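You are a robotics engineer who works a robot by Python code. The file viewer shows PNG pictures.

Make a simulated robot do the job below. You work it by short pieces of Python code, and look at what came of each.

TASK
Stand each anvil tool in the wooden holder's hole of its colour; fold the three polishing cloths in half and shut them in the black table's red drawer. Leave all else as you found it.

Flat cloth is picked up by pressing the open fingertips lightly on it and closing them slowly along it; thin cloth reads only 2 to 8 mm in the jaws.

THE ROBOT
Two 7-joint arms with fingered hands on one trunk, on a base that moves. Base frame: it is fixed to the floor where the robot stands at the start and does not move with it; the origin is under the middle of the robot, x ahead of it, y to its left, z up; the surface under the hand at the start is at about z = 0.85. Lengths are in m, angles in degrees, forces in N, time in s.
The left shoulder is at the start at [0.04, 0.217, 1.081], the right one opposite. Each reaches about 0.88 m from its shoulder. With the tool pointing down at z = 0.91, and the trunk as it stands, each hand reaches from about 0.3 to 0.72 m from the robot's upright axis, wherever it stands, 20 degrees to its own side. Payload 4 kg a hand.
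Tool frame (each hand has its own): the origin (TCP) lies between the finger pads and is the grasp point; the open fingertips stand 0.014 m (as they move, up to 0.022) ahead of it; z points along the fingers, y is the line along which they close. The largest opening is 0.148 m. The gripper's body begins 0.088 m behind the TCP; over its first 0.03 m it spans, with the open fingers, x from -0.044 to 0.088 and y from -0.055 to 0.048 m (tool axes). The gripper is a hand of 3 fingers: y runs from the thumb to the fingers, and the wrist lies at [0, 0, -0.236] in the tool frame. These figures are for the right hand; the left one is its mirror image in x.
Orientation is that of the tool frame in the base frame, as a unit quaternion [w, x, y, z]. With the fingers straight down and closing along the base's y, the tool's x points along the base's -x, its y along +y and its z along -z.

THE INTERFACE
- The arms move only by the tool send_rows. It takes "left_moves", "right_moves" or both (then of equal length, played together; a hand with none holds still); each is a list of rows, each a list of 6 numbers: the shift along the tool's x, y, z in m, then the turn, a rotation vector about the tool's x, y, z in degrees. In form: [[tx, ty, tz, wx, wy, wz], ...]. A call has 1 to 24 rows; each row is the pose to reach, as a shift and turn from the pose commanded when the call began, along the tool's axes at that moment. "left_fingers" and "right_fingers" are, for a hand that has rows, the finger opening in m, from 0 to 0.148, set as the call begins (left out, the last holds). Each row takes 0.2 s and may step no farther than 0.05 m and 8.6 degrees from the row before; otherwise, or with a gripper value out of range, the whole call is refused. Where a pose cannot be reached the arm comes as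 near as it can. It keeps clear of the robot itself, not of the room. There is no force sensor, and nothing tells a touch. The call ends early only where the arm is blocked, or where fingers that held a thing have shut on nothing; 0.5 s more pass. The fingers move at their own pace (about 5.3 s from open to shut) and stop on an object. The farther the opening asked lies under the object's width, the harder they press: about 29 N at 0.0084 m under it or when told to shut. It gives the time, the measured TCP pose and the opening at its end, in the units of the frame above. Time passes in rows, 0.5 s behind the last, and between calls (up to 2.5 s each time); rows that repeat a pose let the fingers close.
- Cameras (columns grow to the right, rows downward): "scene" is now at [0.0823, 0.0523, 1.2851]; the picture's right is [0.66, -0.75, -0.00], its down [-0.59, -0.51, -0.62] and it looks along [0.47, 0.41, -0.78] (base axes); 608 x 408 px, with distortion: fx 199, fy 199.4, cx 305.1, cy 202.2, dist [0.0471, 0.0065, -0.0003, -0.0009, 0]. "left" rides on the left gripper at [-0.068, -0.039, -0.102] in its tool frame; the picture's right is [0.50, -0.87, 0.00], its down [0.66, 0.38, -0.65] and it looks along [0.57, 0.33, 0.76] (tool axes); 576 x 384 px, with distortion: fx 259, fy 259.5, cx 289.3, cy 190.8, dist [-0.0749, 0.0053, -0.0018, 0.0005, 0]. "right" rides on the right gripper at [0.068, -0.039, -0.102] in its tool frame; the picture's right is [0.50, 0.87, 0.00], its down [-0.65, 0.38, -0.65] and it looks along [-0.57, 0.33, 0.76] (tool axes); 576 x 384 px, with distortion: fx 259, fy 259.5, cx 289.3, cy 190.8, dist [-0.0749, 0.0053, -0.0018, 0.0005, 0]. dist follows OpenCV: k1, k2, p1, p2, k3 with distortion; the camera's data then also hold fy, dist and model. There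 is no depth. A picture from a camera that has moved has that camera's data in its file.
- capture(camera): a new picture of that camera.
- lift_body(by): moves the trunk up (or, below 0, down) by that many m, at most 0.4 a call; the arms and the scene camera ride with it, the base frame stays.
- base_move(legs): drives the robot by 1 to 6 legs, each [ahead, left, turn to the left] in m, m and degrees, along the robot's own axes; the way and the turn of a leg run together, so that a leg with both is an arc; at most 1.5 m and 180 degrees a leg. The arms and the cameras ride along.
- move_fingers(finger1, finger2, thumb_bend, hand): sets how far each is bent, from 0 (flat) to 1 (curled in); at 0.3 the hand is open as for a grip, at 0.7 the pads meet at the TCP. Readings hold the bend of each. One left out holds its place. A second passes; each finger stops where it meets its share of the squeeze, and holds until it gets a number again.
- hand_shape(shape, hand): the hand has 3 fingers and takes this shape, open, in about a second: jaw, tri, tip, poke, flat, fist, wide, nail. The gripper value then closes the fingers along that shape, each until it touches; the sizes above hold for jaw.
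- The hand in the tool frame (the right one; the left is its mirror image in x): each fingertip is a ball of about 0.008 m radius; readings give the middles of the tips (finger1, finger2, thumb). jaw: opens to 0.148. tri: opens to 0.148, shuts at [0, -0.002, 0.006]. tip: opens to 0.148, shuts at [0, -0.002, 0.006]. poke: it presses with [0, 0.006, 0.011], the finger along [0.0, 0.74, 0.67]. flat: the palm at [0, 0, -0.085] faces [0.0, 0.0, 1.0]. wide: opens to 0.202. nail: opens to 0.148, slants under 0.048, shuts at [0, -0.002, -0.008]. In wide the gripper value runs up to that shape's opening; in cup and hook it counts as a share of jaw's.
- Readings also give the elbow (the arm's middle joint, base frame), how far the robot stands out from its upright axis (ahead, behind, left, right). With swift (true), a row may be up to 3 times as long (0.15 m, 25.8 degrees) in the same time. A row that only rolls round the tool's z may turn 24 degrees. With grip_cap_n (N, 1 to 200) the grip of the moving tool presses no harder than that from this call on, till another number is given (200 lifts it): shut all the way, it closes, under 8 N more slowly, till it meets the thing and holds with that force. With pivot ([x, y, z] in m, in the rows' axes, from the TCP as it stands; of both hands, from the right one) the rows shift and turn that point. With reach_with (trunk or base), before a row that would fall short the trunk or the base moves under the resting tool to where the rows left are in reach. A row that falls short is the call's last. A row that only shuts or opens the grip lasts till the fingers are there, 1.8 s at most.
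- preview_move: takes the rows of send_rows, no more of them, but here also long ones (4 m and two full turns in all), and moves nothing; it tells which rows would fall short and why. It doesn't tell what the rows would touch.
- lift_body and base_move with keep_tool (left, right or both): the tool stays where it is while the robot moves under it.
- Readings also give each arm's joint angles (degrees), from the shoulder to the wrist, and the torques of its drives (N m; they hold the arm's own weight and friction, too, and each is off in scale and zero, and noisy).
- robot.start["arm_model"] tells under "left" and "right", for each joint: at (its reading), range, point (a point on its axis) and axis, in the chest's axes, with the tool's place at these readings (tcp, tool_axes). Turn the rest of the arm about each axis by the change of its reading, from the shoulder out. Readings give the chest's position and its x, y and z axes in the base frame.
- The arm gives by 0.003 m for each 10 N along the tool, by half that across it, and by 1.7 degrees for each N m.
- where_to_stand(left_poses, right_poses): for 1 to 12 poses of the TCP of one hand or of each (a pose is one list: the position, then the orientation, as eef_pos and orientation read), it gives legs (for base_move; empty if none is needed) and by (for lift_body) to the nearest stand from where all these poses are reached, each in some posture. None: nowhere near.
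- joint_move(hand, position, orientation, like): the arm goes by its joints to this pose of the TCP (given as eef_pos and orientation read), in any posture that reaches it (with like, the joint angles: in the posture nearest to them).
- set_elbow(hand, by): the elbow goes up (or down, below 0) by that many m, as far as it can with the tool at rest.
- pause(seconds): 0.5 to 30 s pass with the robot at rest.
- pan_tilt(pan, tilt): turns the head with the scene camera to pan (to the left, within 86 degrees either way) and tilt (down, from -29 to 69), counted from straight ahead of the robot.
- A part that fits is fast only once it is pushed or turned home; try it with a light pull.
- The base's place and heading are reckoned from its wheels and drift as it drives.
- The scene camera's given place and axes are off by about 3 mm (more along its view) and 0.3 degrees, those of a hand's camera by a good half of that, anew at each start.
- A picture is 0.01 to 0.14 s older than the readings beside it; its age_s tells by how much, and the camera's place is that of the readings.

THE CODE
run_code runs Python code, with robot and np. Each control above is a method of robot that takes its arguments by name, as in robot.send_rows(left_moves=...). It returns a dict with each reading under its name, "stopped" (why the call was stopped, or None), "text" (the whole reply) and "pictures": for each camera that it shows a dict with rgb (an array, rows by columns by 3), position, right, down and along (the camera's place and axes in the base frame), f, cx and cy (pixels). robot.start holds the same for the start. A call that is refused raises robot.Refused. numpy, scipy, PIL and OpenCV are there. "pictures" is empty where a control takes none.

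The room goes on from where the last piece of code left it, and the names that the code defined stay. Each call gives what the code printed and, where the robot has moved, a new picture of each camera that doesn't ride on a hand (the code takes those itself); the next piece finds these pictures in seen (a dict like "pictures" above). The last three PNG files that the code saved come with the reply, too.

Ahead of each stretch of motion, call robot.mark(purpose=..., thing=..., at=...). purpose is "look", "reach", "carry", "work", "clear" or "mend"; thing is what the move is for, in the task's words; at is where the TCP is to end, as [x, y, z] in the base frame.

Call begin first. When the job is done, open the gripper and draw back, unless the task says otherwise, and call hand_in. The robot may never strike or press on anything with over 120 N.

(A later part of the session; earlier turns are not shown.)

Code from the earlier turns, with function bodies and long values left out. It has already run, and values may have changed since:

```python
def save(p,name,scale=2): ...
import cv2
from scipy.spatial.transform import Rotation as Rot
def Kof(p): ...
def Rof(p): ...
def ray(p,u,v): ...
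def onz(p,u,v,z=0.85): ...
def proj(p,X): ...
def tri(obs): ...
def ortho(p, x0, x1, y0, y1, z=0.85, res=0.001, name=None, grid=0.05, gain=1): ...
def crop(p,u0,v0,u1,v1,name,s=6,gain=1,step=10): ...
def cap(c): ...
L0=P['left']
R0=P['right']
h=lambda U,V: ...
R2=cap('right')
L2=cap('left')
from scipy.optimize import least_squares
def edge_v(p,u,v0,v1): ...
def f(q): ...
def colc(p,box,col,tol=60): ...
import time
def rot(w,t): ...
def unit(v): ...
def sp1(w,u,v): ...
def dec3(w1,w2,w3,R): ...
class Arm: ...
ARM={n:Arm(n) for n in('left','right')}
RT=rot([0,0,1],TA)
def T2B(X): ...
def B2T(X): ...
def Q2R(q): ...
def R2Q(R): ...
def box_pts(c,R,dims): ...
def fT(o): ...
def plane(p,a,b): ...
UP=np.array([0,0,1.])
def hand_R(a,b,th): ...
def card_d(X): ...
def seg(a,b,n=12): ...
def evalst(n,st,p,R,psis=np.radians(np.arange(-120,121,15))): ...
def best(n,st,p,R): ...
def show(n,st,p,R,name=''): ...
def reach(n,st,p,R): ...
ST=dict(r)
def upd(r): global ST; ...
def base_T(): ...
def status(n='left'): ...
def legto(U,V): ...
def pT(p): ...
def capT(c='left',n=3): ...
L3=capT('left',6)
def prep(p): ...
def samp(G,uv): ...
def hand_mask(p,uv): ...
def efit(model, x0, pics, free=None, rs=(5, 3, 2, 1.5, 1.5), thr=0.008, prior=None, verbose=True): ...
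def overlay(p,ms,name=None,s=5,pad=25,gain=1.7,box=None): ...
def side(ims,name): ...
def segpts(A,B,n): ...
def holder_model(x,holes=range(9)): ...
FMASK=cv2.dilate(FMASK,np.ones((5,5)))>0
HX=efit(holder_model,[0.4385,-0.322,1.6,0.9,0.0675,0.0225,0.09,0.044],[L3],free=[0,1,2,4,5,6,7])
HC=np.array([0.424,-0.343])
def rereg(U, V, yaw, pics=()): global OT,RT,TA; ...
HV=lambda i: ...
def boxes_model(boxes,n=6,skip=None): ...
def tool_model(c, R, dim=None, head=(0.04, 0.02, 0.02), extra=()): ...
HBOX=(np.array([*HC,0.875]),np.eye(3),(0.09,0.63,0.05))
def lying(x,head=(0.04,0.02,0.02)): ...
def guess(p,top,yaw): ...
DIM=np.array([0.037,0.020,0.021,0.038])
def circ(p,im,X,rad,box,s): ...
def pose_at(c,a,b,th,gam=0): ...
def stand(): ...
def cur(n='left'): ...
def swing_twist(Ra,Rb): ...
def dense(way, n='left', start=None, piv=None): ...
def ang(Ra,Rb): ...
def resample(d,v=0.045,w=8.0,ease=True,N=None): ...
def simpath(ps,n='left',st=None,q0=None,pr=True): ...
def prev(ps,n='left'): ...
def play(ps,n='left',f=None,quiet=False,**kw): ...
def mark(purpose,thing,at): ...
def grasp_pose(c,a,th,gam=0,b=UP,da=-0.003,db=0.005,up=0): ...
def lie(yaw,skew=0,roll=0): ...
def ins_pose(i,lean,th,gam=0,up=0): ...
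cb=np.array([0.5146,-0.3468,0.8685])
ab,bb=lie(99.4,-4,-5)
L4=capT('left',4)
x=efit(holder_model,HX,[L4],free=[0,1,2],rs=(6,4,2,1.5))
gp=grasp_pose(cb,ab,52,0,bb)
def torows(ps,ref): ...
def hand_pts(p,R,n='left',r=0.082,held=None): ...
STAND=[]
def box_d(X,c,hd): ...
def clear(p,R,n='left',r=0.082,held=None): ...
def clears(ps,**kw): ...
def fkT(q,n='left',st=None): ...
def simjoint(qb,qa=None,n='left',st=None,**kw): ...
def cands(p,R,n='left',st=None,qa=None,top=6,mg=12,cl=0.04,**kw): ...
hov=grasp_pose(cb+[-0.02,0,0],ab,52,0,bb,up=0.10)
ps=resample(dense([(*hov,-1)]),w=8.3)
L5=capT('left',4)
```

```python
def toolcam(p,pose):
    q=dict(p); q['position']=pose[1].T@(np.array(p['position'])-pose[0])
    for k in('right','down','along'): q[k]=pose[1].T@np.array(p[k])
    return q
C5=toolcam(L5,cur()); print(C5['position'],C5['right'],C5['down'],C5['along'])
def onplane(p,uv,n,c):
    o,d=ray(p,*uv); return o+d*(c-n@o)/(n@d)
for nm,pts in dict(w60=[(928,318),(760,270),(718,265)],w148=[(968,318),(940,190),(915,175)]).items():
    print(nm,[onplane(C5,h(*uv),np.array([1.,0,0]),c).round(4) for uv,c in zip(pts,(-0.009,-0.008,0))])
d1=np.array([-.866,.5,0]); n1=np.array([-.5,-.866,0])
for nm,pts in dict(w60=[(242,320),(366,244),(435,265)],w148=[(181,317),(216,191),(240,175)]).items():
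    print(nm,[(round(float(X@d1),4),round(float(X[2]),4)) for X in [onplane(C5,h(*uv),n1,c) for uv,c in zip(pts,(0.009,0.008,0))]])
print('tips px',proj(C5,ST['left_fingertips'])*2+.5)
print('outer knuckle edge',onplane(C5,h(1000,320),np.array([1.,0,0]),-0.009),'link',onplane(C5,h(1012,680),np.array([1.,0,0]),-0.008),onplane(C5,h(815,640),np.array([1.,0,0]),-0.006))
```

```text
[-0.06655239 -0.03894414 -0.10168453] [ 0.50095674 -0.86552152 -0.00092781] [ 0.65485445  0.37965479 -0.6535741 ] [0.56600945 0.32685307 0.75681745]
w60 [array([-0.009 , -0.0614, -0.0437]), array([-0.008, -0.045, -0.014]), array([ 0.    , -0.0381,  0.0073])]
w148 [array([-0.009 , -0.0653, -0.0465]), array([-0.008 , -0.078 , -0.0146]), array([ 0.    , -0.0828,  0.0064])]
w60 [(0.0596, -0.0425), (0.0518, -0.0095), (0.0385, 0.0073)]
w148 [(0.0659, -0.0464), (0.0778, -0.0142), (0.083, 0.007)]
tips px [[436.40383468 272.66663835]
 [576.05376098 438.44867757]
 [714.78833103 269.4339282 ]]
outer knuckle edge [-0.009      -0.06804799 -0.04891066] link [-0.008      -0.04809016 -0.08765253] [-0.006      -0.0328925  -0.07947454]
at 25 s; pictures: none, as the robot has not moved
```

```python
def finger_chain(r,zt=0.0057):
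    L=(0.048,0.034,0.021); b=np.array([0.037,-0.085]); d=np.array([r,zt])-b
    fs=np.linspace(0,1.6,161); ch=L[0]+L[1]*np.exp(1j*fs)+L[2]*np.exp(1.67j*fs); f=np.interp(-np.linalg.norm(d),-np.abs(ch),fs); a=np.arctan2(d[0],d[1])+np.interp(f,fs,np.angle(ch))
    p1=b+L[0]*np.array([np.sin(a),np.cos(a)]); p2=p1+L[1]*np.array([np.sin(a-f),np.cos(a-f)]); return np.array([b,p1,p2,[r,zt]])
_RS=np.linspace(-0.005,0.085,46); _CH=np.array([finger_chain(x) for x in _RS])
def fchain(r):
    t=np.clip((r-_RS[0])/(_RS[1]-_RS[0]),0,len(_RS)-1.001); i=int(t); return _CH[i]*(1-(t-i))+_CH[i+1]*(t-i)
def fdirs(n): sx=-1 if n=='left' else 1; return np.array([[sx*.866,.5,0],[-sx*.866,.5,0],[0,-1,0]])
def hand_pts(p,R,n='left',r=0.082,held=None):
    sx=-1 if n=='left' else 1; pts=[];rad=[]; rr=r if np.ndim(r) else [r]*3
    for d,ri in zip(fdirs(n),rr):
        c=fchain(ri); cs=[c[0],(2*c[0]+c[1])/3,(c[0]+2*c[1])/3,c[1],(2*c[1]+c[2])/3,(c[1]+2*c[2])/3,c[2],(c[2]+c[3])/2,c[3]]
        for x,ra in zip(cs,(.011,.0105,.0105,.0105,.009,.009,.009,.008,.008)): pts.append(d*x[0]+UP*x[1]); rad.append(ra)
        pts.append(d*0.03+UP*-0.108); rad.append(0.022)
    for z,ra in[(-0.125,0.036),(-0.16,0.033),(-0.195,0.04),(-0.236,0.052)]: pts.append([0,0,z]); rad.append(ra)
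    pts.append([0.07*sx,-0.04,-0.108]); rad.append(0.019)
    if held is not None:
        for t,ra in[(-0.035,0.016),(0,0.026),(0.04,0.014)]: pts.append(held[0]+held[1][:,0]*t); rad.append(ra)
    return p+np.array(pts)@R.T,np.array(rad)
def finger_mask(p,n='left'):
    pose=cur(n); C=toolcam(p,pose); m=np.zeros(p['rgb'].shape[:2],np.uint8)
    for d,tip in zip(fdirs(n),np.array(ST[n+'_fingertips'])):
        c=fchain(tip@d,)
        for k,ra in enumerate((.0115,.0105,.009)):
            for t in np.linspace(0,1,10):
                x=c[k]*(1-t)+c[k+1]*t; X=d*x[0]+UP*x[1]; uv=proj(C,X)[0]; z=np.linalg.norm(X-C['position']); cv2.circle(m,(int(uv[0]),int(uv[1])),int(259*ra/z*1.1+2),1,-1)
    cv2.fillPoly(m,[np.array([(70,384),(72,320),(180,312),(182,352),(290,322),(395,352),(398,312),(508,320),(510,384)])],1)
    return m>0
def shot(n='left',k=4):
    p=capT(n,k); p['mask']=finger_mask(p,n); p['pose']=cur(n); return p
L5['mask']=finger_mask(L5); L5['pose']=cur()
HX=efit(holder_model,HX,[L3,L4,L5],rs=(3,2,1.5,1.5)); 
x5=efit(holder_model,HX,[L5],free=[0,1,2,3],rs=(3,2,1.5))
def wall_model(x):
    P,D=segpts(np.array([x[0],-0.7,x[1]]),np.array([x[0],0.1,x[1]]),40); P2,D2=segpts(np.array([x[2],-0.66,0.85]),np.array([x[2],0.0,0.85]),40)
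    return np.vstack([P,P2]),np.vstack([D,D2]),lambda c:np.ones(80,bool)
xw=efit(wall_model,[0.58,0.994,0.577],[L3,L4,L5],rs=(10,6,3,2))
xb=efit(lambda x:lying(x,(0.04,0.025,0.025)),[0.5146,-0.3468,99.4,0.85,*DIM],[L3,L4,L5],free=[0,1,2,4,5],rs=(3,2,1.5))
xy=efit(lambda x:lying(x,(0.02,0.03,0.02)),[0.5176,-0.4965,-85,0.85,*DIM],[L3,L4,L5],free=[0,1,2,4,5,6,7],rs=(3,2,1.5))
xo=efit(lambda x:lying(x,(0.025,0.03,0.025)),guess(L5,(326,79),90),[L5],free=[0,1,2],rs=(5,3,2,1.5))
im=overlay(L5,[holder_model(HX),wall_model(xw),lying(xb,(0.04,0.025,0.025)),lying(xy,(0.02,0.03,0.02)),lying(xo,(0.025,0.03,0.025))],'a.png',box=(0,0,576,384))
side([overlay(L5,[lying(xo,(0.025,0.03,0.025))],s=8,pad=20),overlay(L5,[lying(xb,(0.04,0.025,0.025))],s=6,pad=35)],'b.png')
```

```text
fit n=400 med=0.16 in=0.94 [ 0.4241 -0.3417  0.087   0.8988  0.0677  0.0215  0.0899  0.0454]
fit n=45 med=0.20 in=0.84 [ 0.424  -0.3412  0.0567  0.8951  0.0677  0.0215  0.0899  0.0454]
fit n=154 med=0.16 in=0.81 [0.5798 0.9878 0.5719]
fit n=147 med=0.32 in=0.78 [ 5.14100e-01 -3.48000e-01  9.82529e+01  8.50000e-01  3.69000e-02
  1.83000e-02  2.10000e-02  3.80000e-02]
fit n=181 med=0.21 in=0.86 [ 5.17000e-01 -4.97000e-01 -8.46695e+01  8.50000e-01  3.80000e-02
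  2.00000e-02  2.12000e-02  3.99000e-02]
fit n=57 med=0.39 in=0.84 [ 0.5252 -0.1598 87.4161  0.85  ]
at 25 s; pictures: a.png, b.png
```

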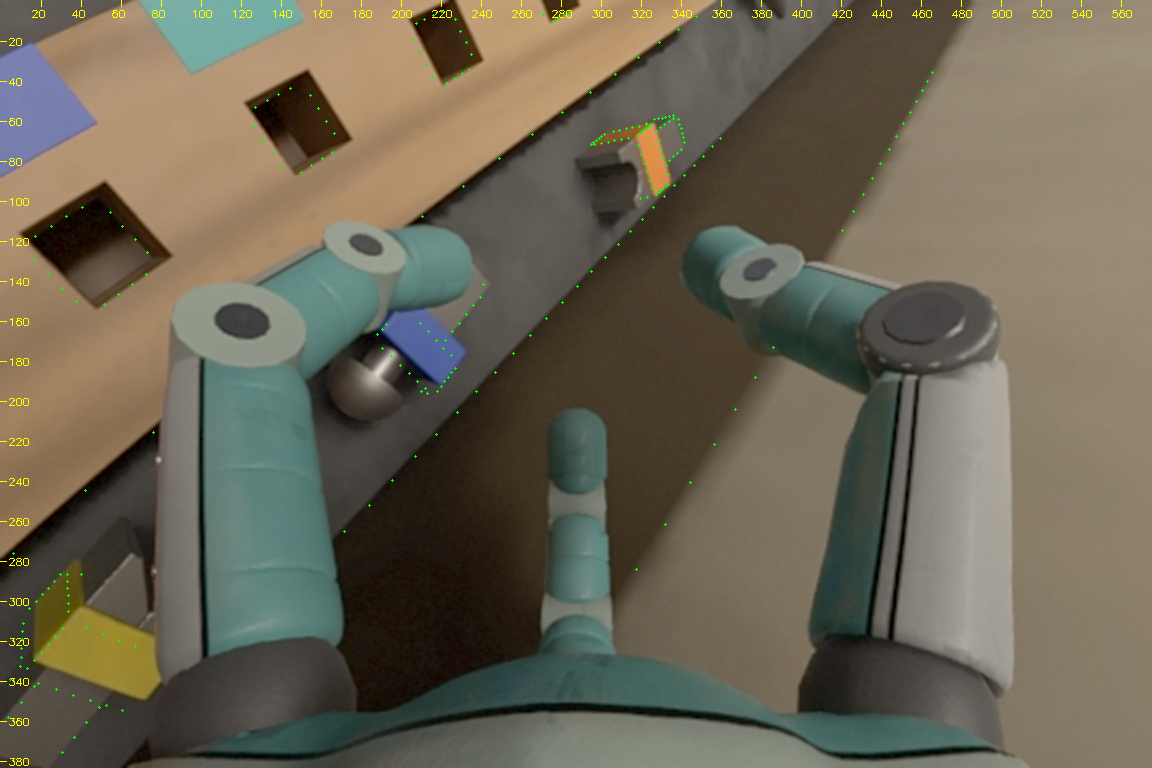

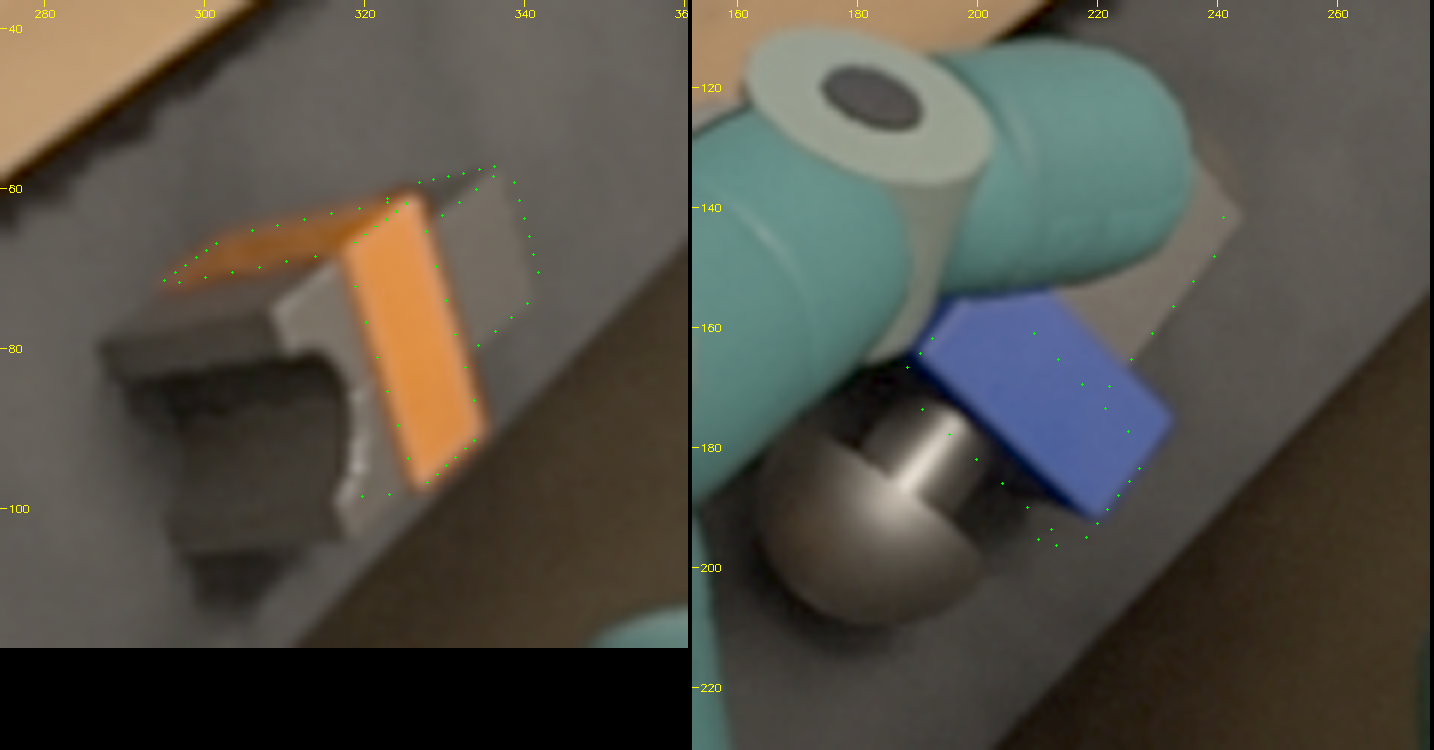

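```python
x5=efit(holder_model,[0.424,-0.341,0,0.903,0.0675*(1.3-0.903)/0.4,0.022,0.09,0.045],[L5],free=[0,1,2,3],rs=(12,8,5,3,2,1.5))
HX=efit(holder_model,x5,[L3,L4,L5],rs=(5,3,2,1.5,1.5))
for p in (L3,L4,L5): efit(holder_model,HX,[p],free=[0,1,2,3],rs=(3,2,1.5))
overlay(L5,[holder_model(HX)],'a.png',box=(0,0,400,300))
print(tri([(L5,*h(104,181)),(L3,281.6,174.8)]),tri([(L5,*h(22,232)),(L3,285.3,182.3)]),tri([(L5,*h(96,306)),(L3,275.3,185.6)]),tri([(L5,*h(171,256)),(L3,271,177)]))
```

```text
fit n=52 med=0.17 in=0.79 [ 0.4223 -0.3399 -0.006   0.9014  0.067   0.022   0.09    0.045 ]
fit n=393 med=0.16 in=0.95 [ 0.4241 -0.3421  0.038   0.8992  0.0676  0.0214  0.0902  0.0453]
fit n=178 med=0.15 in=0.97 [ 0.4242 -0.3421  0.0085  0.8991  0.0676  0.0214  0.0902  0.0453]
fit n=182 med=0.14 in=0.99 [ 0.4242 -0.3421 -0.0015  0.8991  0.0676  0.0214  0.0902  0.0453]
fit n=47 med=0.19 in=0.79 [ 0.4239 -0.3412  0.0369  0.8946  0.0676  0.0214  0.0902  0.0453]
(array([ 0.41550153, -0.39514688,  0.87026563]), [0.0075, 0.0075]) (array([ 0.40990728, -0.41597267,  0.91855537]), [0.0029, 0.0029]) (array([ 0.43023254, -0.4163669 ,  0.92097161]), [0.003, 0.003]) (array([ 0.44244793, -0.39278843,  0.8609138 ]), [0.006, 0.006])
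at 25 s; pictures: a.png
```

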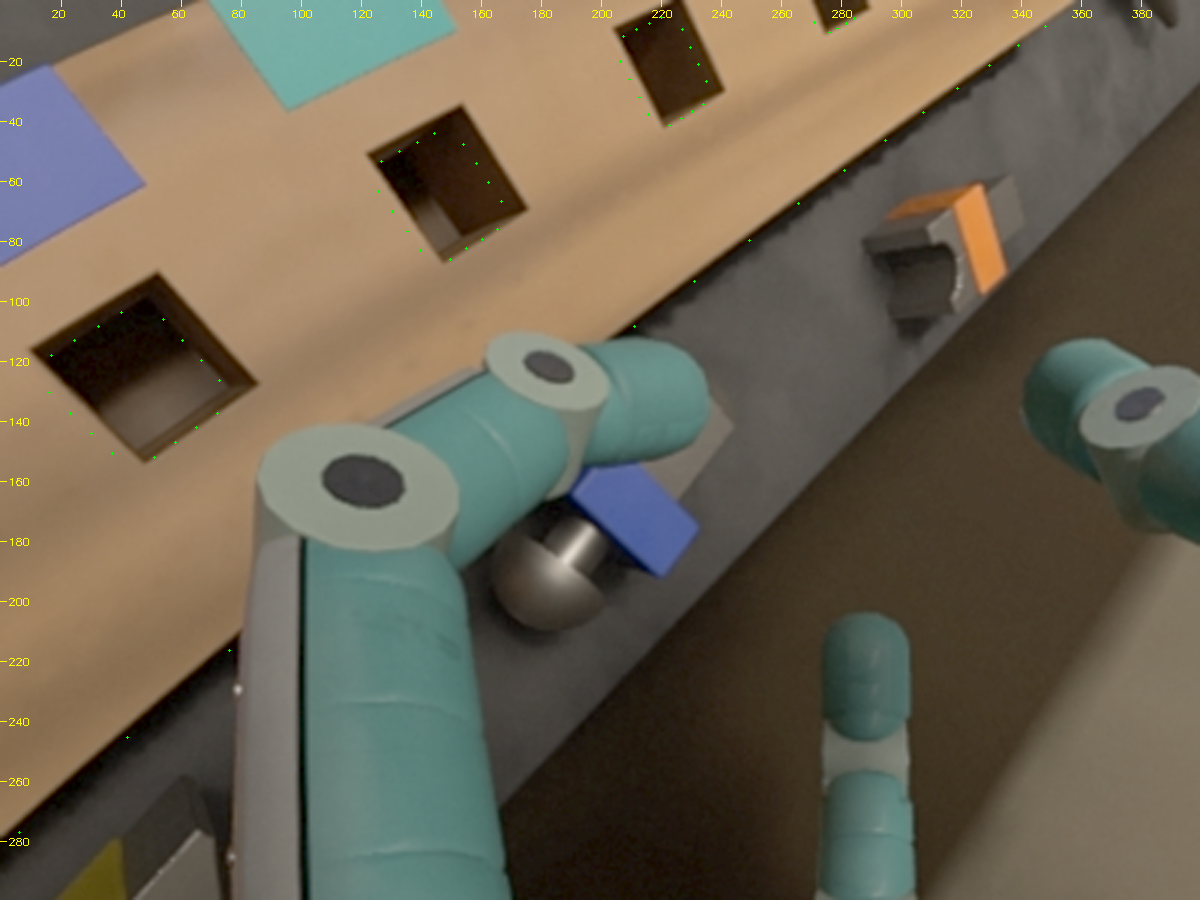

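```python
def apply_cal(p,d):
    q=dict(p); Rc=Rof(p); q['position']=np.array(p['position'])+Rc.T@d[:3]; M=Rot.from_rotvec(np.radians(d[3:])).as_matrix().T@Rc
    q['right'],q['down'],q['along']=M; return q
def measure(p,m,rr=2,thr=0.008,usemask=True):
    X,D,vis=m; G=prep(p); uv=proj(p,X); ok=vis(np.array(p['position']))
    ok=ok&(hand_mask(p,uv) if usemask else True); idx=np.where(ok)[0]
    uv=uv[idx]; t=proj(p,X[idx]+1e-4*D[idx])-uv; t/=np.linalg.norm(t,axis=1)[:,None]+1e-12; nn=np.stack([-t[:,1],t[:,0]],1)
    s=np.arange(-rr-.5,rr+.51,0.25); c=sum(samp(G,uv[:,None]+s[None,:,None]*nn[:,None]+k*t[:,None]) for k in(-1,0,1))/3
    g=np.linalg.norm(c[:,4:]-c[:,:-4],axis=2); s2=s[2:-2]; j=np.argmax(g,1); ar=np.arange(len(j)); gm=g[ar,j]; ok=(gm>thr)&(j>0)&(j<len(s2)-1); jj=np.clip(j,1,len(s2)-2)
    den=g[ar,jj-1]-2*g[ar,jj]+g[ar,jj+1]; off=s2[j]+0.25*np.clip(0.5*(g[ar,jj-1]-g[ar,jj+1])/np.minimum(den,-1e-9),-1,1)
    return idx[ok],(uv+off[:,None]*nn)[ok],nn[ok]
def tips_model(cam,tips,rad,n='left',dz=0):
    P=[];D=[]
    for d,tip in zip(fdirs(n),np.array(tips)):
        c=fchain(tip@d); ax=unit(d*(c[3][0]-c[2][0])+UP*(c[3][1]-c[2][1])); tip=tip+ax*dz; v=unit(tip-cam); e1=unit(ax-v*(v@ax)); e2=np.cross(v,e1); L=np.linalg.norm(tip-cam)
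        for a in np.radians(np.linspace(-80,80,13)):
            P.append(tip+rad*(np.sqrt(1-(rad/L)**2)*(np.cos(a)*e1+np.sin(a)*e2)-v*rad/L)); D.append(-np.sin(a)*e1+np.cos(a)*e2)
    return np.array(P),np.array(D),lambda c:np.ones(39,bool)
# nominal camera in the tool frame
print(C5['position'])
NOM=dict(C5); tips148=robot.start['left_fingertips']; tips60=ST['left_fingertips']
A148=dict(NOM); A148['rgb']=L0['rgb']; A148.pop('G',None); A148['mask']=None; A60=dict(NOM); A60['mask']=None
side([overlay(A148,[tips_model(NOM['position'],tips148,0.008)],s=3,box=(70,50,520,300))],'a.png')
side([overlay(A60,[tips_model(NOM['position'],tips60,0.008)],s=5,box=(150,90,420,260))],'b.png')
```

```text
[-0.06655239 -0.03894414 -0.10168453]
at 25 s; pictures: a.png, b.png
```

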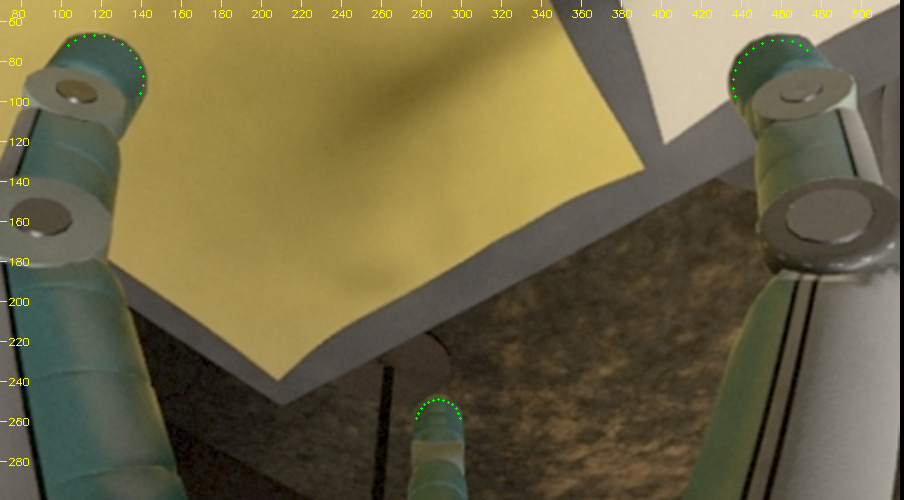

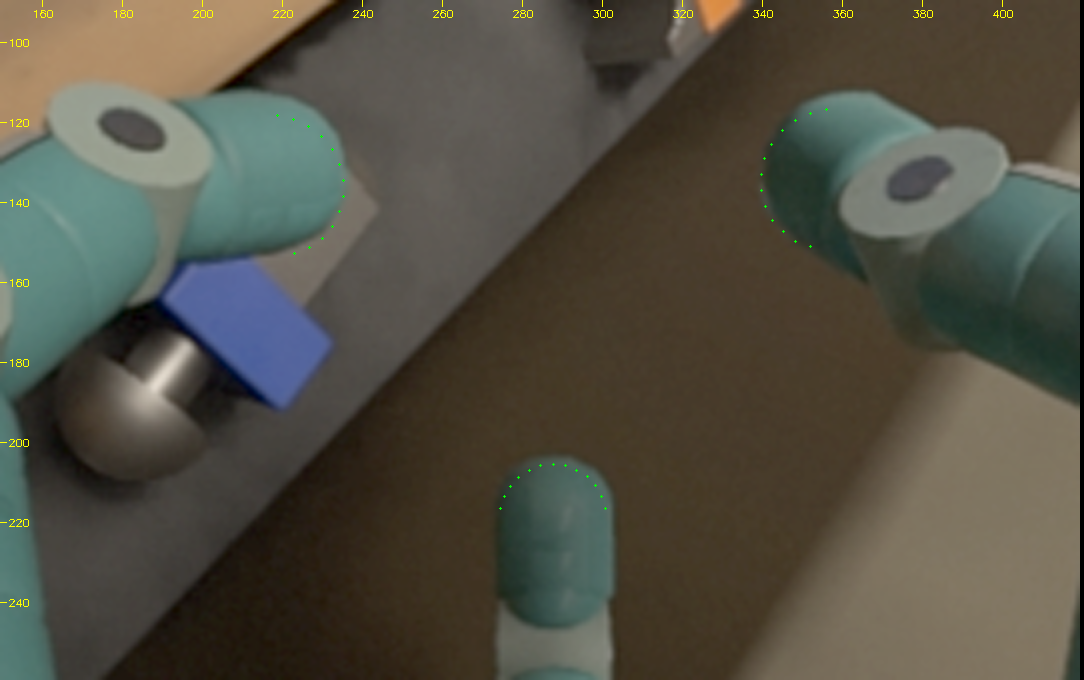

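```python
r=robot.capture(camera='left'); print([k for k in r]); print(r['text'][:600]); p=pT(r['pictures']['left']); print(p['position']-L5['position'], p['along']-L5['along'], np.abs(p['rgb'].astype(float)-L5['rgb']).mean())
print(ST['left_eef_pos'],ST['left_orientation'])
def bundle(pics,x0,d0=np.zeros(6),it=(5,3,2,2),sig=0.0005):
    x=np.array(x0,float); d=np.array(d0,float); e=np.zeros((len(pics),3))
    def cam(i,d,e): q=apply_cal(pics[i],d); q['position']=q['position']+e[i]; return q
    for p in pics: prep(p)
    for rr in it:
        ms=[measure(cam(i,d,e),holder_model(x),rr) for i in range(len(pics))]
        def res(y):
            X=holder_model(y[:8])[0]; d=y[8:14]; e=y[14:].reshape(-1,3)
            o=[((proj(cam(i,d,e),X[ix])-m)*nn).sum(1) for i,(ix,m,nn) in enumerate(ms)]
            return np.concatenate(o+[d[:3]/0.0015*0.3,d[3:]/0.2*0.3,e.ravel()/sig*0.3])
        so=least_squares(res,np.r_[x,d,e.ravel()],loss='soft_l1',f_scale=0.5,x_scale='jac'); x,d,e=so.x[:8],so.x[8:14],so.x[14:].reshape(-1,3)
    print('med',np.median(np.abs(so.fun)).round(2),x.round(4),'cal',(d[:3]*1000).round(1),d[3:].round(2),'pose errs',(e*1000).round(1).tolist()); return x,d
np.set_printoptions(suppress=True,linewidth=160)
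xx,CAL=bundle([L3,L4,L5],HX,it=(9,6,3,2,2))
```

```text
['stopped', 'text', 'taken', 'pictures']
taken
[0. 0. 0.] [0. 0. 0.] 0.9769633728780864
[0.9164, -0.2262, 0.9945] [-0.44, 0.889, 0.127, -0.014]
med 0.23 [ 0.4242 -0.3407  0.0896  0.8996  0.0676  0.0228  0.0899  0.0454] cal [-1.1  2.7  0. ] [0.13 0.18 0.06] pose errs [[-0.0, 0.2, -0.1], [0.0, -0.1, 0.2], [-0.0, -0.1, -0.1]]
at 25 s; pictures: none, as the robot has not moved
```

```python
def nomcam(p,pos,q): return toolcam(p,(np.array(pos),Q2R(q)))
for nm,p,pos,q in [('L0',L0,robot.start['left_eef_pos'],robot.start['left_orientation']),('L2',L2,[0.4372,0.478,1.1979],[-0.001,0,1,-0.002]),('R0',R0,robot.start['right_eef_pos'],robot.start['right_orientation']),('R2',R2,[0.3821,0.028,1.2236],[-0.002,0.001,1,-0.001])]:
    c=nomcam(p,pos,q); print(nm,c['position'].round(4),c['right'].round(3),c['along'].round(3))
print(C5['position'].round(4),C5['right'].round(3),C5['along'].round(3))
r=robot.preview_move(left_moves=[[0,0,0,0,0,0]]); print(r['text']); p,R=np.array(ST['left_eef_pos']),Q2R(ST['left_orientation']); print((p+np.array(ST['left_fingertips'])@R.T).round(4))
```

```text
L0 [-0.0685 -0.0383 -0.1021] [ 0.5   -0.866  0.   ] [0.566 0.328 0.757]
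L2 [-0.0686 -0.0385 -0.102 ] [ 0.501 -0.866  0.   ] [0.566 0.328 0.756]
R0 [ 0.0683 -0.0399 -0.1031] [ 0.5    0.866 -0.   ] [-0.566  0.328  0.756]
R2 [ 0.0682 -0.0399 -0.1031] [ 0.5    0.866 -0.002] [-0.565  0.328  0.757]
[-0.0666 -0.0389 -0.1017] [ 0.501 -0.866 -0.001] [0.566 0.327 0.757]
every row is in reach
left fingertips at the last pose, as now bent (base frame): [[0.888, -0.241, 0.974], [0.95, -0.225, 0.979], [0.907, -0.2, 1.021]]
[[ 0.8885 -0.241   0.9737]
 [ 0.9508 -0.2258  0.9792]
 [ 0.9076 -0.2     1.02  ]]
at 25 s; pictures: scene
```

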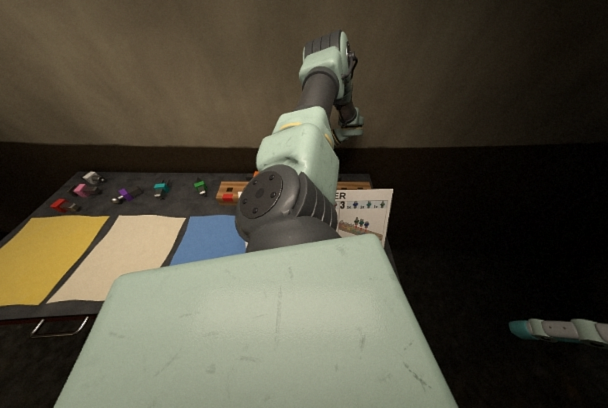

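```python
def nomc(n):
    sx=-1 if n=='left' else 1; al=unit([-sx*0.5660,0.3268,0.7568]); ri=np.array([0.5,sx*0.86603,0]); return np.array([sx*0.068,-0.039,-0.102]),np.array([ri,np.cross(al,ri),al])
def pose_from(p,n='left'):
    c,M=nomc(n); R=Rot.from_matrix(Rof(p).T@M).as_matrix(); return np.array(p['position'])-R@c,R
c,M=nomc('left'); NOM=dict(L5); NOM.update(position=c,right=M[0],down=M[1],along=M[2],mask=None)
A148=dict(NOM); A148['rgb']=L0['rgb']; A148.pop('G'); A60=dict(NOM); prep(A148)
y=np.r_[CAL,0.008,0.0]
for rr in(5,3,2):
    ms=[measure(apply_cal(A,y[:6]),tips_model(c,t,y[6],dz=y[7]),rr) for A,t in((A148,tips148),(A60,tips60))]
    def res(y): return np.concatenate([((proj(apply_cal(A,y[:6]),tips_model(c,t,y[6],dz=y[7])[0][ix])-m)*nn).sum(1) for (A,t),(ix,m,nn) in zip(((A148,tips148),(A60,tips60)),ms)]+[y[:3]/0.0015*.5,y[3:6]/0.2*.5])
    so=least_squares(res,y,loss='soft_l1',f_scale=0.7,x_scale='jac'); y=so.x
print('from tips',(y[:3]*1000).round(1),y[3:6].round(2),y[6:],np.median(np.abs(so.fun)))
CALS={'left':0.6*CAL+0.4*y[:6],'right':np.zeros(6)}; print(CALS)
RAW=[L3,L4,L5]; c3,c4,c5=[apply_cal(p,CALS['left']) for p in RAW]
HX=efit(holder_model,xx,[c3,c4,c5],rs=(4,3,2,1.5))
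xw=efit(wall_model,xw,[c3,c4,c5],rs=(6,3,2))
hb=(0.035,0.03,0.03); hy=(0.02,0.03,0.02); ho=(0.025,0.036,0.026)
xb=efit(lambda x:lying(x,hb),[0.5146,-0.345,99.4,0.85,*DIM],[c3,c4,c5],free=[0,1,2,4,5,6],rs=(5,3,2,1.5))
xy=efit(lambda x:lying(x,hy),[0.5176,-0.4945,-85,0.85,*DIM],[c3,c4,c5],free=[0,1,2,4,5,6,7],rs=(6,4,3,2,1.5))
xo=efit(lambda x:lying(x,ho),xo,[c5],free=[0,1,2],rs=(5,3,2,1.5))
im=overlay(c5,[holder_model(HX),wall_model(xw),lying(xb,hb),lying(xy,hy),lying(xo,ho)],'a.png',box=(0,0,400,384))
```

```text
from tips [0.1 1.1 0.1] [-0.48  0.15  0.31] [ 0.00881048 -0.00136129] 0.41404732423653146
{'left': array([-0.00061778,  0.00201962,  0.00006245, -0.11560357,  0.16774765,  0.15558927]), 'right': array([0., 0., 0., 0., 0., 0.])}
fit n=407 med=0.16 in=0.95 [ 0.4241 -0.3405 -0.122   0.9022  0.0676  0.0218  0.0897  0.0449]
fit n=158 med=0.21 in=0.89 [0.579  0.9904 0.5726]
fit n=151 med=0.25 in=0.83 [ 0.5149 -0.3437 98.3667  0.85    0.0373  0.0198  0.0216  0.038 ]
fit n=202 med=0.26 in=0.87 [  0.5179  -0.4932 -85.6936   0.85     0.0376   0.02     0.0216   0.0406]
fit n=60 med=0.48 in=0.75 [ 0.5279 -0.1603 87.2294  0.85  ]
at 25 s; pictures: a.png
```

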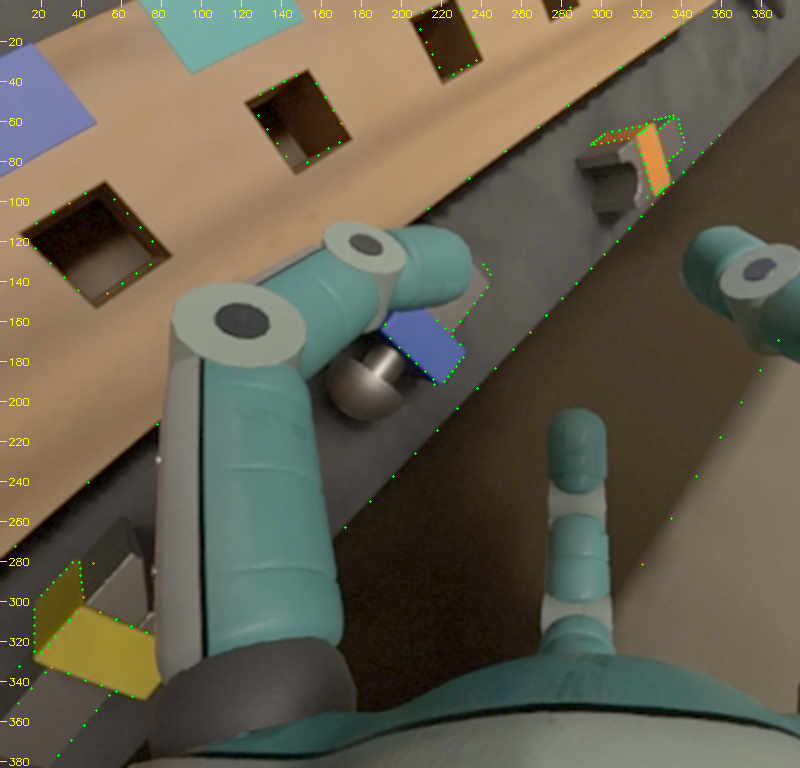

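```python
from scipy.optimize import minimize
HC=np.array([0.424,-0.3405]); HZ=0.901; WALL=0.578; HBOX=(np.array([*HC,(0.85+HZ)/2]),np.eye(3),(0.09,0.63,HZ-0.85)); HX=np.array([*HC,0,HZ,0.0676,0.0225,0.09,0.045])
HV=lambda i:HC[1]-(i-4)*0.0676
DIM=np.array([0.037,0.020,0.021,0.040])
def sbox(X,c,hd): q=np.abs(X-c)-hd; return np.linalg.norm(np.maximum(q,0),axis=1)+np.minimum(q.max(1),0)
def env(X,ra,stand=()):
    o=[WALL-X[:,0]-ra,X[:,2]-0.85-ra,sbox(X,HBOX[0],np.array(HBOX[2])/2)-ra]
    for i in stand: o+= [sbox(X,np.array([HC[0],HV(i),HZ+0.01]),np.array([0.0185,0.0185,0.01]))-ra, sbox(X,np.array([HC[0],HV(i),HZ+0.04]),np.array([0.016,0.016,0.022]))-ra]
    return o
def ins_R(lean): b=np.array({'L':[0,1.,0],'R':[0,-1.,0],'F':[-1.,0,0],'B':[1.,0,0]}[lean]); return np.array([-UP,np.cross(b,-UP),b]).T
def tipsof(r,n='left'): return fdirs(n)*np.array(r)[:,None]+[0,0,0.0057]
def gsolve(c,yaw,s,th,lone=2,lean='L',hole=5,stand=(),n='left',drop=0.005,tries=4,gap=0.003,stand_pick=(),free_rot=25):
    # s: +1 if the lone finger is on the tool's +lateral side; tool axes: a, lateral, b
    Rt=rot(UP,np.radians(yaw)); th_=np.radians(th); z=np.array([np.sin(th_),0,-np.cos(th_)]); y=np.array([0,-s,0.]); Rn=np.array([np.cross(y,z),y,z]).T
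    d=fdirs(n)[lone]; Rn=Rn@rot(UP,-np.pi/2-np.arctan2(d[1],d[0])); oth=[i for i in range(3) if i!=lone]; Ri=ins_R(lean); ci=np.array([HC[0],HV(hole),HZ+0.01+drop])
    def unpack(x):
        R=rot(UP,np.radians(x[0]))@rot([1,0,0],np.radians(x[1]))@Rn@rot(UP,np.radians(x[2])); return x[3:6]/1000,R,x[6:9]/1000
    def opened(R,r): k=np.abs((fdirs(n)@R.T)[:,1]); return r+gap/np.maximum(k,0.3)
    def cl(x):
        p,R,r=unpack(x); X,ra=hand_pts(p,R,n,opened(R,r)); X2,_=hand_pts(p,R,n,r)
        return np.concatenate(env(X@Rt.T+c,ra,stand_pick)),np.concatenate(env(X@Ri.T+ci,ra,stand)+env(X2@Ri.T+ci,ra,stand))
    def eq(x):
        p,R,r=unpack(x); T=p+tipsof(r,n)@R.T; sg=np.array([s if i==lone else -s for i in range(3)]); return (T[:,1]*sg-0.0262)*1000
    def ineq(x):
        p,R,r=unpack(x); T=p+tipsof(r,n)@R.T; m=T[lone]-T[oth].mean(0); a,b=cl(x)
        return np.r_[(0.0062-np.abs(T[:,0]))*1000,(0.013-np.abs(T[:,2]))*1000,(0.002**2-m[0]**2-m[2]**2)*3e5,(np.linalg.norm(T[oth[0]]-T[oth[1]])-0.0165)*1000,a*1000-x[9],b*1000-1]
    out=[]
    for t in range(tries):
        x0=np.r_[np.random.randn(3)*6*(t>0),0,-s*21,0,[48 if i==lone else 10 for i in range(3)],0]; x0[3:6]-=Rn[:,2]*5.7
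        so=minimize(lambda x:-min(x[9],8)-0.2*x[9]+0.004*(x[:3]**2).sum(),x0,method='SLSQP',bounds=[(-free_rot,free_rot)]*3+[(-60,60)]*3+[(4,70)]*3+[(-30,20)],constraints=[dict(type='eq',fun=eq),dict(type='ineq',fun=ineq)],options=dict(maxiter=80,eps=1e-3))
        if np.abs(eq(so.x)).max()<0.2 and ineq(so.x).min()>-0.2: out.append((so.fun,so.x))
    if not out: return None
    x=min(out,key=lambda o:o[0])[1]; p,R,r=unpack(x); return dict(p=p,R=R,r=r,ro=opened(R,r),x=x,cl=x[9],T=p+tipsof(r,n)@R.T,ci=cl(x)[1].min())
TOOLS={'blue':([0.5149,-0.3437,0.8685],98.4),'yellow':([0.5179,-0.4932,0.8685],-85.7),'orange':([0.527,-0.1603,0.8685],87.3)}
t=time.time()
for k,(c,yaw) in TOOLS.items():
    for side_ in('wall','holder'):
        s=(1 if np.sin(np.radians(yaw))<0 else -1)*(1 if side_=='wall' else -1)
        for th in(25,35,45):
            g=gsolve(np.array(c),yaw,s,th,tries=2)
            print(k,side_,th,None if g is None else ('cl %.1f ins %.1f'%(g['cl'],g['ci']*1000),g['x'][:3].round(),(g['r']*1000).round()))
print(time.time()-t)
```

```text
blue wall 25 None
blue wall 35 None
blue wall 45 None
blue holder 25 None
blue holder 35 None
blue holder 45 None
yellow wall 25 None
yellow wall 35 None
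yellow wall 45 None
yellow holder 25 None
yellow holder 35 None
yellow holder 45 None
orange wall 25 None
orange wall 35 None
orange wall 45 None
orange holder 25 None
orange holder 35 None
orange holder 45 None
4.340324401855469
at 25 s; pictures: none, as the robot has not moved
```

```python
def pgrasp(s,th,yaw=0,roll=0,spin=0,da=0,db=0,rf=0.0095,lone=2,n='left'):
    # parallel-like grip in the tool's axes (a, lateral, b); returns hand pose and finger radii
    th_=np.radians(th); z=np.array([np.sin(th_),0,-np.cos(th_)]); y=np.array([0,-s,0.]); Rn=np.array([np.cross(y,z),y,z]).T
    D=fdirs(n); d=D[lone]; Rn=Rn@rot(UP,-np.pi/2-np.arctan2(d[1],d[0])); R=rot(UP,np.radians(yaw))@rot([1,0,0],np.radians(roll))@Rn@rot(UP,np.radians(spin))
    oth=[i for i in range(3) if i!=lone]; k=(D@R.T)[:,1]; r=np.zeros(3)
    kk=np.abs(k[oth]); r[oth]=1/kk; r[oth]*=np.sqrt(3)*rf/np.linalg.norm(D[oth[0]]*r[oth[0]]-D[oth[1]]*r[oth[1]])
    T=tipsof(r,n)@R.T; p=np.array([0,-s*0.0262,0])-T[oth].mean(0); r[lone]=(s*0.0262-(p+R[:,2]*0.0057)[1])/k[lone]
    T=p+tipsof(r,n)@R.T; m=(T[oth].mean(0)+T[lone])/2; sh=np.array([da-m[0],0,db-m[2]]); p=p+sh; T=T+sh
    return dict(p=p,R=R,r=r,T=T,k=np.abs(k),mis=np.linalg.norm((T[oth].mean(0)-T[lone])[[0,2]]))
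def gclear(g,c,yaw,gap=0.003,stand=()):
    Rt=rot(UP,np.radians(yaw)); X,ra=hand_pts(g['p'],g['R'],'left',g['r']+gap/np.maximum(g['k'],.3)); return np.array([e.min() for e in env(X@Rt.T+c,ra,stand)])*1000
def iclear(g,lean,hole=5,drop=0.005,stand=(),gap=0.003):
    X,ra=hand_pts(g['p'],g['R'],'left',g['r']+gap/np.maximum(g['k'],.3)); return np.array([e.min() for e in env(X@ins_R(lean).T+[HC[0],HV(hole),HZ+0.01+drop],ra,stand)])*1000
import itertools
for k,(c,yaw) in TOOLS.items():
    for side_ in('wall','holder'):
        s=(1 if np.sin(np.radians(yaw))<0 else -1)*(1 if side_=='wall' else -1)
        for th in(20,30,45):
            res=[]
            for yw,ro,sp,db in itertools.product((-10,-5,0,5,10),(-10,-5,0,5,10),(-12,-6,0,6,12),(0,0.005)):
                g=pgrasp(s,th,yw,ro,sp,db=db); res.append((gclear(g,np.array(c),yaw).min()-g['mis']*150,yw,ro,sp,db,g))
            b=max(res,key=lambda x:x[0]); g=b[-1]
            print(k,side_,th,b[1:5],'pick',gclear(g,np.array(c),yaw).round(1),'ins',iclear(g,'L').round(1),'mis %.1f'%(g['mis']*1000),(g['r']*1000).round())
```

```text
blue wall 20 (0, 5, 6, 0.005) pick [ 1.2 11.6 -1. ] ins [ 96.7  23.1 -27.6] mis 10.0 [12.  7. 49.]
blue wall 30 (-10, 10, -12, 0.005) pick [-0.7 10.7 -1.3] ins [ 97.   40.1 -10.9] mis 3.8 [10.  9. 48.]
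blue wall 45 (-5, 5, -6, 0.005) pick [ 4.2  4.8 -1.1] ins [100.1  46.2  -4.8] mis 1.2 [10.  9. 48.]
blue holder 20 (0, -5, -6, 0.005) pick [-2.8 11.6 -3.7] ins [ 98.3  26.8 -19.8] mis 10.0 [ 7. 12. 49.]
blue holder 30 (5, -10, 12, 0.005) pick [-3.1 10.2 -5.3] ins [102.   44.2  -6.8] mis 6.4 [10.  9. 48.]
blue holder 45 (0, -10, 6, 0.005) pick [-6.   7.9 -6. ] ins [103.6  49.5  -1.5] mis 6.6 [ 9. 10. 48.]
yellow wall 20 (-10, -5, 0, 0.005) pick [ 0.9 12.8  0.3] ins [100.9  40.6 -10.4] mis 11.8 [12.  7. 49.]
yellow wall 30 (-5, -5, 12, 0.005) pick [3.2 5.6 1. ] ins [97.  48.4 -2.6] mis 17.7 [13.  5. 51.]
yellow wall 45 (-5, -5, 12, 0.005) pick [ 3.9 -1.   0.5] ins [98.  49.9 -1.1] mis 15.7 [13.  6. 50.]
yellow holder 20 (-10, 5, -12, 0) pick [-1.8  6.1 -2.7] ins [ 99.   20.9 -30.1] mis 1.5 [ 9. 10. 48.]
yellow holder 30 (10, -5, 12, 0.005) pick [-1.1  9.4 -2.9] ins [ 99.4  39.4 -11.6] mis 1.2 [10.  9. 48.]
yellow holder 45 (0, 0, -6, 0.005) pick [-0.6  0.3 -2.4] ins [100.5  50.6  -0.4] mis 7.0 [ 8. 11. 48.]
orange wall 20 (5, -5, -6, 0.005) pick [2.1 5.4 4.2] ins [104.7  17.6 -33.4] mis 14.9 [ 6. 13. 50.]
orange wall 30 (10, -10, 6, 0.005) pick [2.1 3.6 1.3] ins [104.   44.1  -6.9] mis 9.5 [ 7. 12. 49.]
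orange wall 45 (0, 0, 0, 0) pick [-1.2 -0.7 -0.1] ins [100.1  46.8  -4.2] mis 0.0 [10. 10. 48.]
orange holder 20 (5, -10, 6, 0.005) pick [ 1.8 11.3  1.8] ins [103.4  33.4 -17.6] mis 7.5 [ 9. 10. 48.]
orange holder 30 (5, -10, 6, 0.005) pick [ 1.3 11.7  1.8] ins [101.6  39.3 -11.7] mis 6.9 [ 9. 10. 48.]
orange holder 45 (-5, 0, -6, 0.005) pick [-0.1  7.5  0.9] ins [95.4 46.7 -4.3] mis 4.3 [ 9. 10. 48.]
at 25 s; pictures: none, as the robot has not moved
```

```python
def pgrasp(s,th,yaw=0,roll=0,spin=0,da=0,db=0,rf=0.0098,lone=2,n='left',hw=0.0185):
    e=hw+0.0078; th_=np.radians(th); z=np.array([np.sin(th_),0,-np.cos(th_)]); y=np.array([0,-s,0.]); Rn=np.array([np.cross(y,z),y,z]).T
    D=fdirs(n); d=D[lone]; Rn=Rn@rot(UP,-np.pi/2-np.arctan2(d[1],d[0])); R=rot(UP,np.radians(yaw))@rot([1,0,0],np.radians(roll))@Rn@rot(UP,np.radians(spin))
    oth=[i for i in range(3) if i!=lone]; k=(D@R.T)[:,1]; r=np.zeros(3)
    kk=np.abs(k[oth]); r[oth]=1/kk; r[oth]*=np.sqrt(3)*rf/np.linalg.norm(D[oth[0]]*r[oth[0]]-D[oth[1]]*r[oth[1]])
    T=tipsof(r,n)@R.T; p=np.array([0,-s*e,0])-T[oth].mean(0); r[lone]=(s*e-(p+R[:,2]*0.0057)[1])/k[lone]
    T=p+tipsof(r,n)@R.T; m=(T[oth].mean(0)+T[lone])/2; sh=np.array([da-m[0],0,db-m[2]]); p=p+sh; T=T+sh
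    return dict(p=p,R=R,r=r,T=T,s=s,lone=lone,mis=np.linalg.norm((T[oth].mean(0)-T[lone])[[0,2]]))
def gopen(g,gap=0.003):
    r=g['r'].copy(); r[g['lone']]+=2*gap; return g['p']+[0,-g['s']*gap,0],g['R'],r
def gclear(g,c,yaw,gap=0.003,stand=(),head=(0.035,0.03,0.03),Rt=None):
    Rt=rot(UP,np.radians(yaw)) if Rt is None else Rt; p,R,r=gopen(g,gap); X,ra=hand_pts(p,R,'left',r); Xc,_=hand_pts(g['p'],g['R'],'left',g['r']); nt=ra>0.0081
    own=min((sbox(Xc[nt],np.zeros(3),np.array([.01,.0185,.0185]))-ra[nt]).min(),(sbox(Xc[nt],np.array([-.01-head[0]/2,0,0]),np.array(head)/2)-ra[nt]).min())
    e=[min(a.min(),b.min()) for a,b in zip(env(X@Rt.T+c,ra,stand),env(Xc@Rt.T+c,ra,stand))]
    return np.array(e+[own])*1000
def iclear(g,lean,hole=5,drop=0.005,stand=(),gap=0.003): return gclear(g,[HC[0],HV(hole),HZ+0.01+drop],0,gap,stand,Rt=ins_R(lean))
GX={}
for k,(c,yaw) in TOOLS.items():
    for side_ in('wall','holder'):
        s=(1 if np.sin(np.radians(yaw))<0 else -1)*(1 if side_=='wall' else -1); res=[]
        for th,ro,da in itertools.product((0,-8,-16),(-8,-4,0,4,8),(0.031,0.034)):
            g=pgrasp(s,th,0,ro,0,da=da,db=0.002,hw=0.0105); cl=gclear(g,np.array(c),yaw); res.append((min(cl[:3].min(),cl[-1]+4)-abs(ro)*0.1-abs(th)*0.03-da*50,th,ro,da,g,cl))
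        b=max(res,key=lambda x:x[0]); GX[k,side_]=b[4]; print(k,side_,s,b[1:4],b[5].round(1),(b[4]['r']*1000).round(1))
for th in(40,45,50):
  for da,db in[(0,0.004),(-0.002,0.006)]:
    g=pgrasp(-1,th,da=da,db=db); print(th,da,db,'open table',gclear(g,np.array([0.3,0.3,0.8685]),90).round(1),'ins',iclear(g,'L',5,0.005,stand=[6,3]).round(1),g['T'].round(4).tolist())
```

```text
blue wall -1 (0, 4, 0.031) [10.8 10.8 -2.5 -1.9] [ 9.8  9.8 31.8]
blue holder 1 (0, 0, 0.031) [-0.6 12.5 -5.4 -1. ] [ 9.8  9.8 31.7]
yellow wall 1 (-16, 4, 0.034) [5.9 8.8 4.8 1.9] [ 9.5 10.1 31.8]
yellow holder -1 (0, 4, 0.034) [ 6.  10.8  0.1 -1.8] [ 9.8  9.8 31.8]
orange wall -1 (0, -8, 0.031) [2.5 9.9 5.6 0.8] [ 9.8  9.8 32.1]
orange holder 1 (-16, -8, 0.031) [ 4.   9.   3.  -0.4] [10.4  9.1 32.1]
40 0 0.004 open table [225.    8.9 200.1   9.9] ins [101.   48.   -3.   40.3  43.2  -4.5 -19.4   9.9] [[0.0065, 0.0263, 0.0095], [-0.0065, 0.0263, -0.0015], [0.0, -0.0263, 0.004]]
40 -0.002 0.006 open table [225.   10.9 200.   10.5] ins [101.   50.   -1.   42.4  45.2  -2.5 -19.4  10.5] [[0.0045, 0.0263, 0.0115], [-0.0085, 0.0263, 0.0005], [-0.002, -0.0263, 0.006]]
45 0 0.004 open table [225.    6.7 180.9  10.3] ins [101.   50.2  -0.8  39.8  42.7   6.9 -19.4  10.3] [[0.006, 0.0263, 0.01], [-0.006, 0.0263, -0.002], [-0.0, -0.0263, 0.004]]
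45 -0.002 0.006 open table [225.    8.7 180.8  10.5] ins [101.   52.2   1.2  41.8  44.6   8.9 -19.4  10.5] [[0.004, 0.0263, 0.012], [-0.008, 0.0263, -0.0], [-0.002, -0.0263, 0.006]]
50 0 0.004 open table [225.    4.5 162.2  10.5] ins [101.   52.4   1.4  39.2  41.1  18.1 -19.4  10.5] [[0.0055, 0.0263, 0.0105], [-0.0055, 0.0263, -0.0025], [-0.0, -0.0263, 0.004]]
50 -0.002 0.006 open table [225.    6.5 162.1  10.5] ins [101.   54.4   3.4  41.3  43.   20.1 -19.4  10.5] [[0.0035, 0.0263, 0.0125], [-0.0075, 0.0263, -0.0005], [-0.002, -0.0263, 0.006]]
at 25 s; pictures: none, as the robot has not moved
```

```python
def xsolve(c,yaw,s,gap=0.0025,lone=2):
    def mk(x): return pgrasp(s,x[0],x[1],x[2],0,da=x[3]/1000,db=x[4]/1000,hw=0.0105,lone=lone,rf=0.0095)
    def f(x):
        g=mk(x); cl=gclear(g,np.array(c),yaw,gap); T=g['T']; v=np.r_[cl[:3],cl[-1]+3]
        return np.log(np.exp(-v/1.0).sum())+max(0,g['mis']*1000-3)*1.0+max(0,T[:,0].max()*1000-43)+max(0,np.abs(T[:,2]).max()*1000-6.5)*2+max(0,6-g['r'].min()*1000)+0.001*(x[:3]**2).sum()
    so=min((minimize(f,[t,0,0,32,2],method='Nelder-Mead',options=dict(initial_simplex=np.array([t,0,0,32,2])+np.vstack([np.zeros(5),np.diag([6,4,4,2,2])]),maxiter=500,xatol=0.1,fatol=0.01)) for t in(5,-12)),key=lambda s:s.fun)
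    g=mk(so.x); print(so.x.round(1),gclear(g,np.array(c),yaw,gap).round(1),'mis %.1f'%(g['mis']*1000),(g['r']*1000).round(1),(g['T']*1000).round(1).tolist()); return g
for k,(c,yaw) in TOOLS.items():
    s=(1 if np.sin(np.radians(yaw))<0 else -1); GX[k]=xsolve(c,yaw,s)
```

```text
[11.7 -2.3  3.  -1.7  2.7] [ 5.6 11.9  4.3  2.6] mis 3.0 [10.3  8.7 32. ] [[7.4, 18.3, 5.4], [-8.7, 18.3, 2.0], [-2.8, -18.3, 1.6]]
[-17.9   0.8   4.2  34.7   5. ] [ 5.7 11.6  6.   3.9] mis 3.0 [ 8.9 10.1 32. ] [[27.4, -18.3, 6.2], [43.0, -18.3, 1.1], [34.1, 18.3, 6.5]]
[-1.3  0.2 -7.9 -4.4  4. ] [ 4.1 11.7  6.2  3.8] mis 5.1 [ 9.5  9.5 32.2] [[3.8, 18.3, 1.2], [-12.6, 18.3, 1.6], [-4.3, -18.3, 6.5]]
at 25 s; pictures: none, as the robot has not moved
```

```python
def xsolve(c,yaw,s,gap=0.0025,lone=2,stand=()):
    def mk(x): return pgrasp(s,x[0],x[1],x[2],0,da=x[3]/1000,db=x[4]/1000,hw=0.0105,lone=lone,rf=0.0095)
    def f(x):
        g=mk(x); cl=gclear(g,np.array(c),yaw,gap,stand); T=g['T']; v=np.r_[cl[:-1],cl[-1]+3]
        return np.log(np.exp(-v/1.0).sum())+max(0,g['mis']*1000-3)*1.0+max(0,T[:,0].max()*1000-42)+5*max(0,21-T[:,0].min()*1000)+max(0,np.abs(T[:,2]).max()*1000-6)*2+max(0,6-g['r'].min()*1000)+0.001*(x[:3]**2).sum()
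    so=min((minimize(f,[t,0,0,32,2],method='Nelder-Mead',options=dict(initial_simplex=np.array([t,0,0,32,2])+np.vstack([np.zeros(5),np.diag([6,4,4,2,2])]),maxiter=500,xatol=0.1,fatol=0.01)) for t in(5,-12)),key=lambda s:s.fun)
    g=mk(so.x); print(so.x.round(1),gclear(g,np.array(c),yaw,gap,stand).round(1),'mis %.1f'%(g['mis']*1000),(g['r']*1000).round(1),(g['T']*1000).round(1).tolist()); return g
for k,(c,yaw) in TOOLS.items():
    s=(1 if np.sin(np.radians(yaw))<0 else -1); GX[k]=xsolve(c,yaw,s)
def gpose(g,c,Rt,gap=0,up=0):
    if np.ndim(Rt)==0: Rt=rot(UP,np.radians(Rt))
    return np.array(c)+Rt@(g['p']+[0,-g['s']*gap,0])+up*UP,Rt@g['R']
POSE={}
def cur(n='left'): return POSE[n] if n in POSE else (B2T(ST[n+'_eef_pos']),RT.T@Q2R(ST[n+'_orientation']))
def upd(r):
    global ST; ST=dict(r); POSE.clear()
    if r.get('stopped'): print('STOPPED:',r['stopped'])
    return r
def shot(n='left',k=4):
    p=capT(n,k); POSE[n]=pose_from(p,n); raw=p; p=apply_cal(p,CALS[n]); p['raw']=raw; p['mask']=finger_mask(p,n); p['pose']=cur(n); return p
shot()
g=GX['blue']; c,yaw=TOOLS['blue']
hov=gpose(g,c,yaw,0.0025,0.06); hov=(hov[0]+[-0.004,0,0],hov[1]); ps=resample(dense([hov])); print(len(ps),prev(ps+resample(dense([gpose(g,c,yaw,0.0025)],start=hov))),clears(ps,r=0.037)); simpath(ps)
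```

```text
[20.4 -1.5  3.6 28.5 -4. ] [ 4.6  4.9  0.7 -1. ] mis 3.0 [10.3  8.7 32. ] [[37.0, 18.3, 0.1], [21.6, 18.3, -5.6], [27.7, -18.3, -5.3]]
[-18.9   1.    4.   33.6   4.6] [ 5.6 11.1  6.2  3.5] mis 3.0 [ 8.8 10.1 32. ] [[26.4, -18.3, 5.9], [42.0, -18.3, 0.6], [33.0, 18.3, 6.0]]
[15.7 -2.1 -6.5 28.2  1.8] [2.2 8.  4.5 0.6] mis 4.4 [ 9.6  9.4 32.1] [[36.9, 18.3, 1.9], [21.0, 18.3, -2.5], [27.5, -18.3, 3.9]]
14 every row is in reach {'wall': 0.015, 'table': 0.057, 'card': 0.17, 'holder': 0.008, 'tools': 1.0}
cost 22 mg 6 cl 0.158 end [-14. 104. -56.  79. -72.  56.  38.] psi -20
at 25 s; pictures: scene
```

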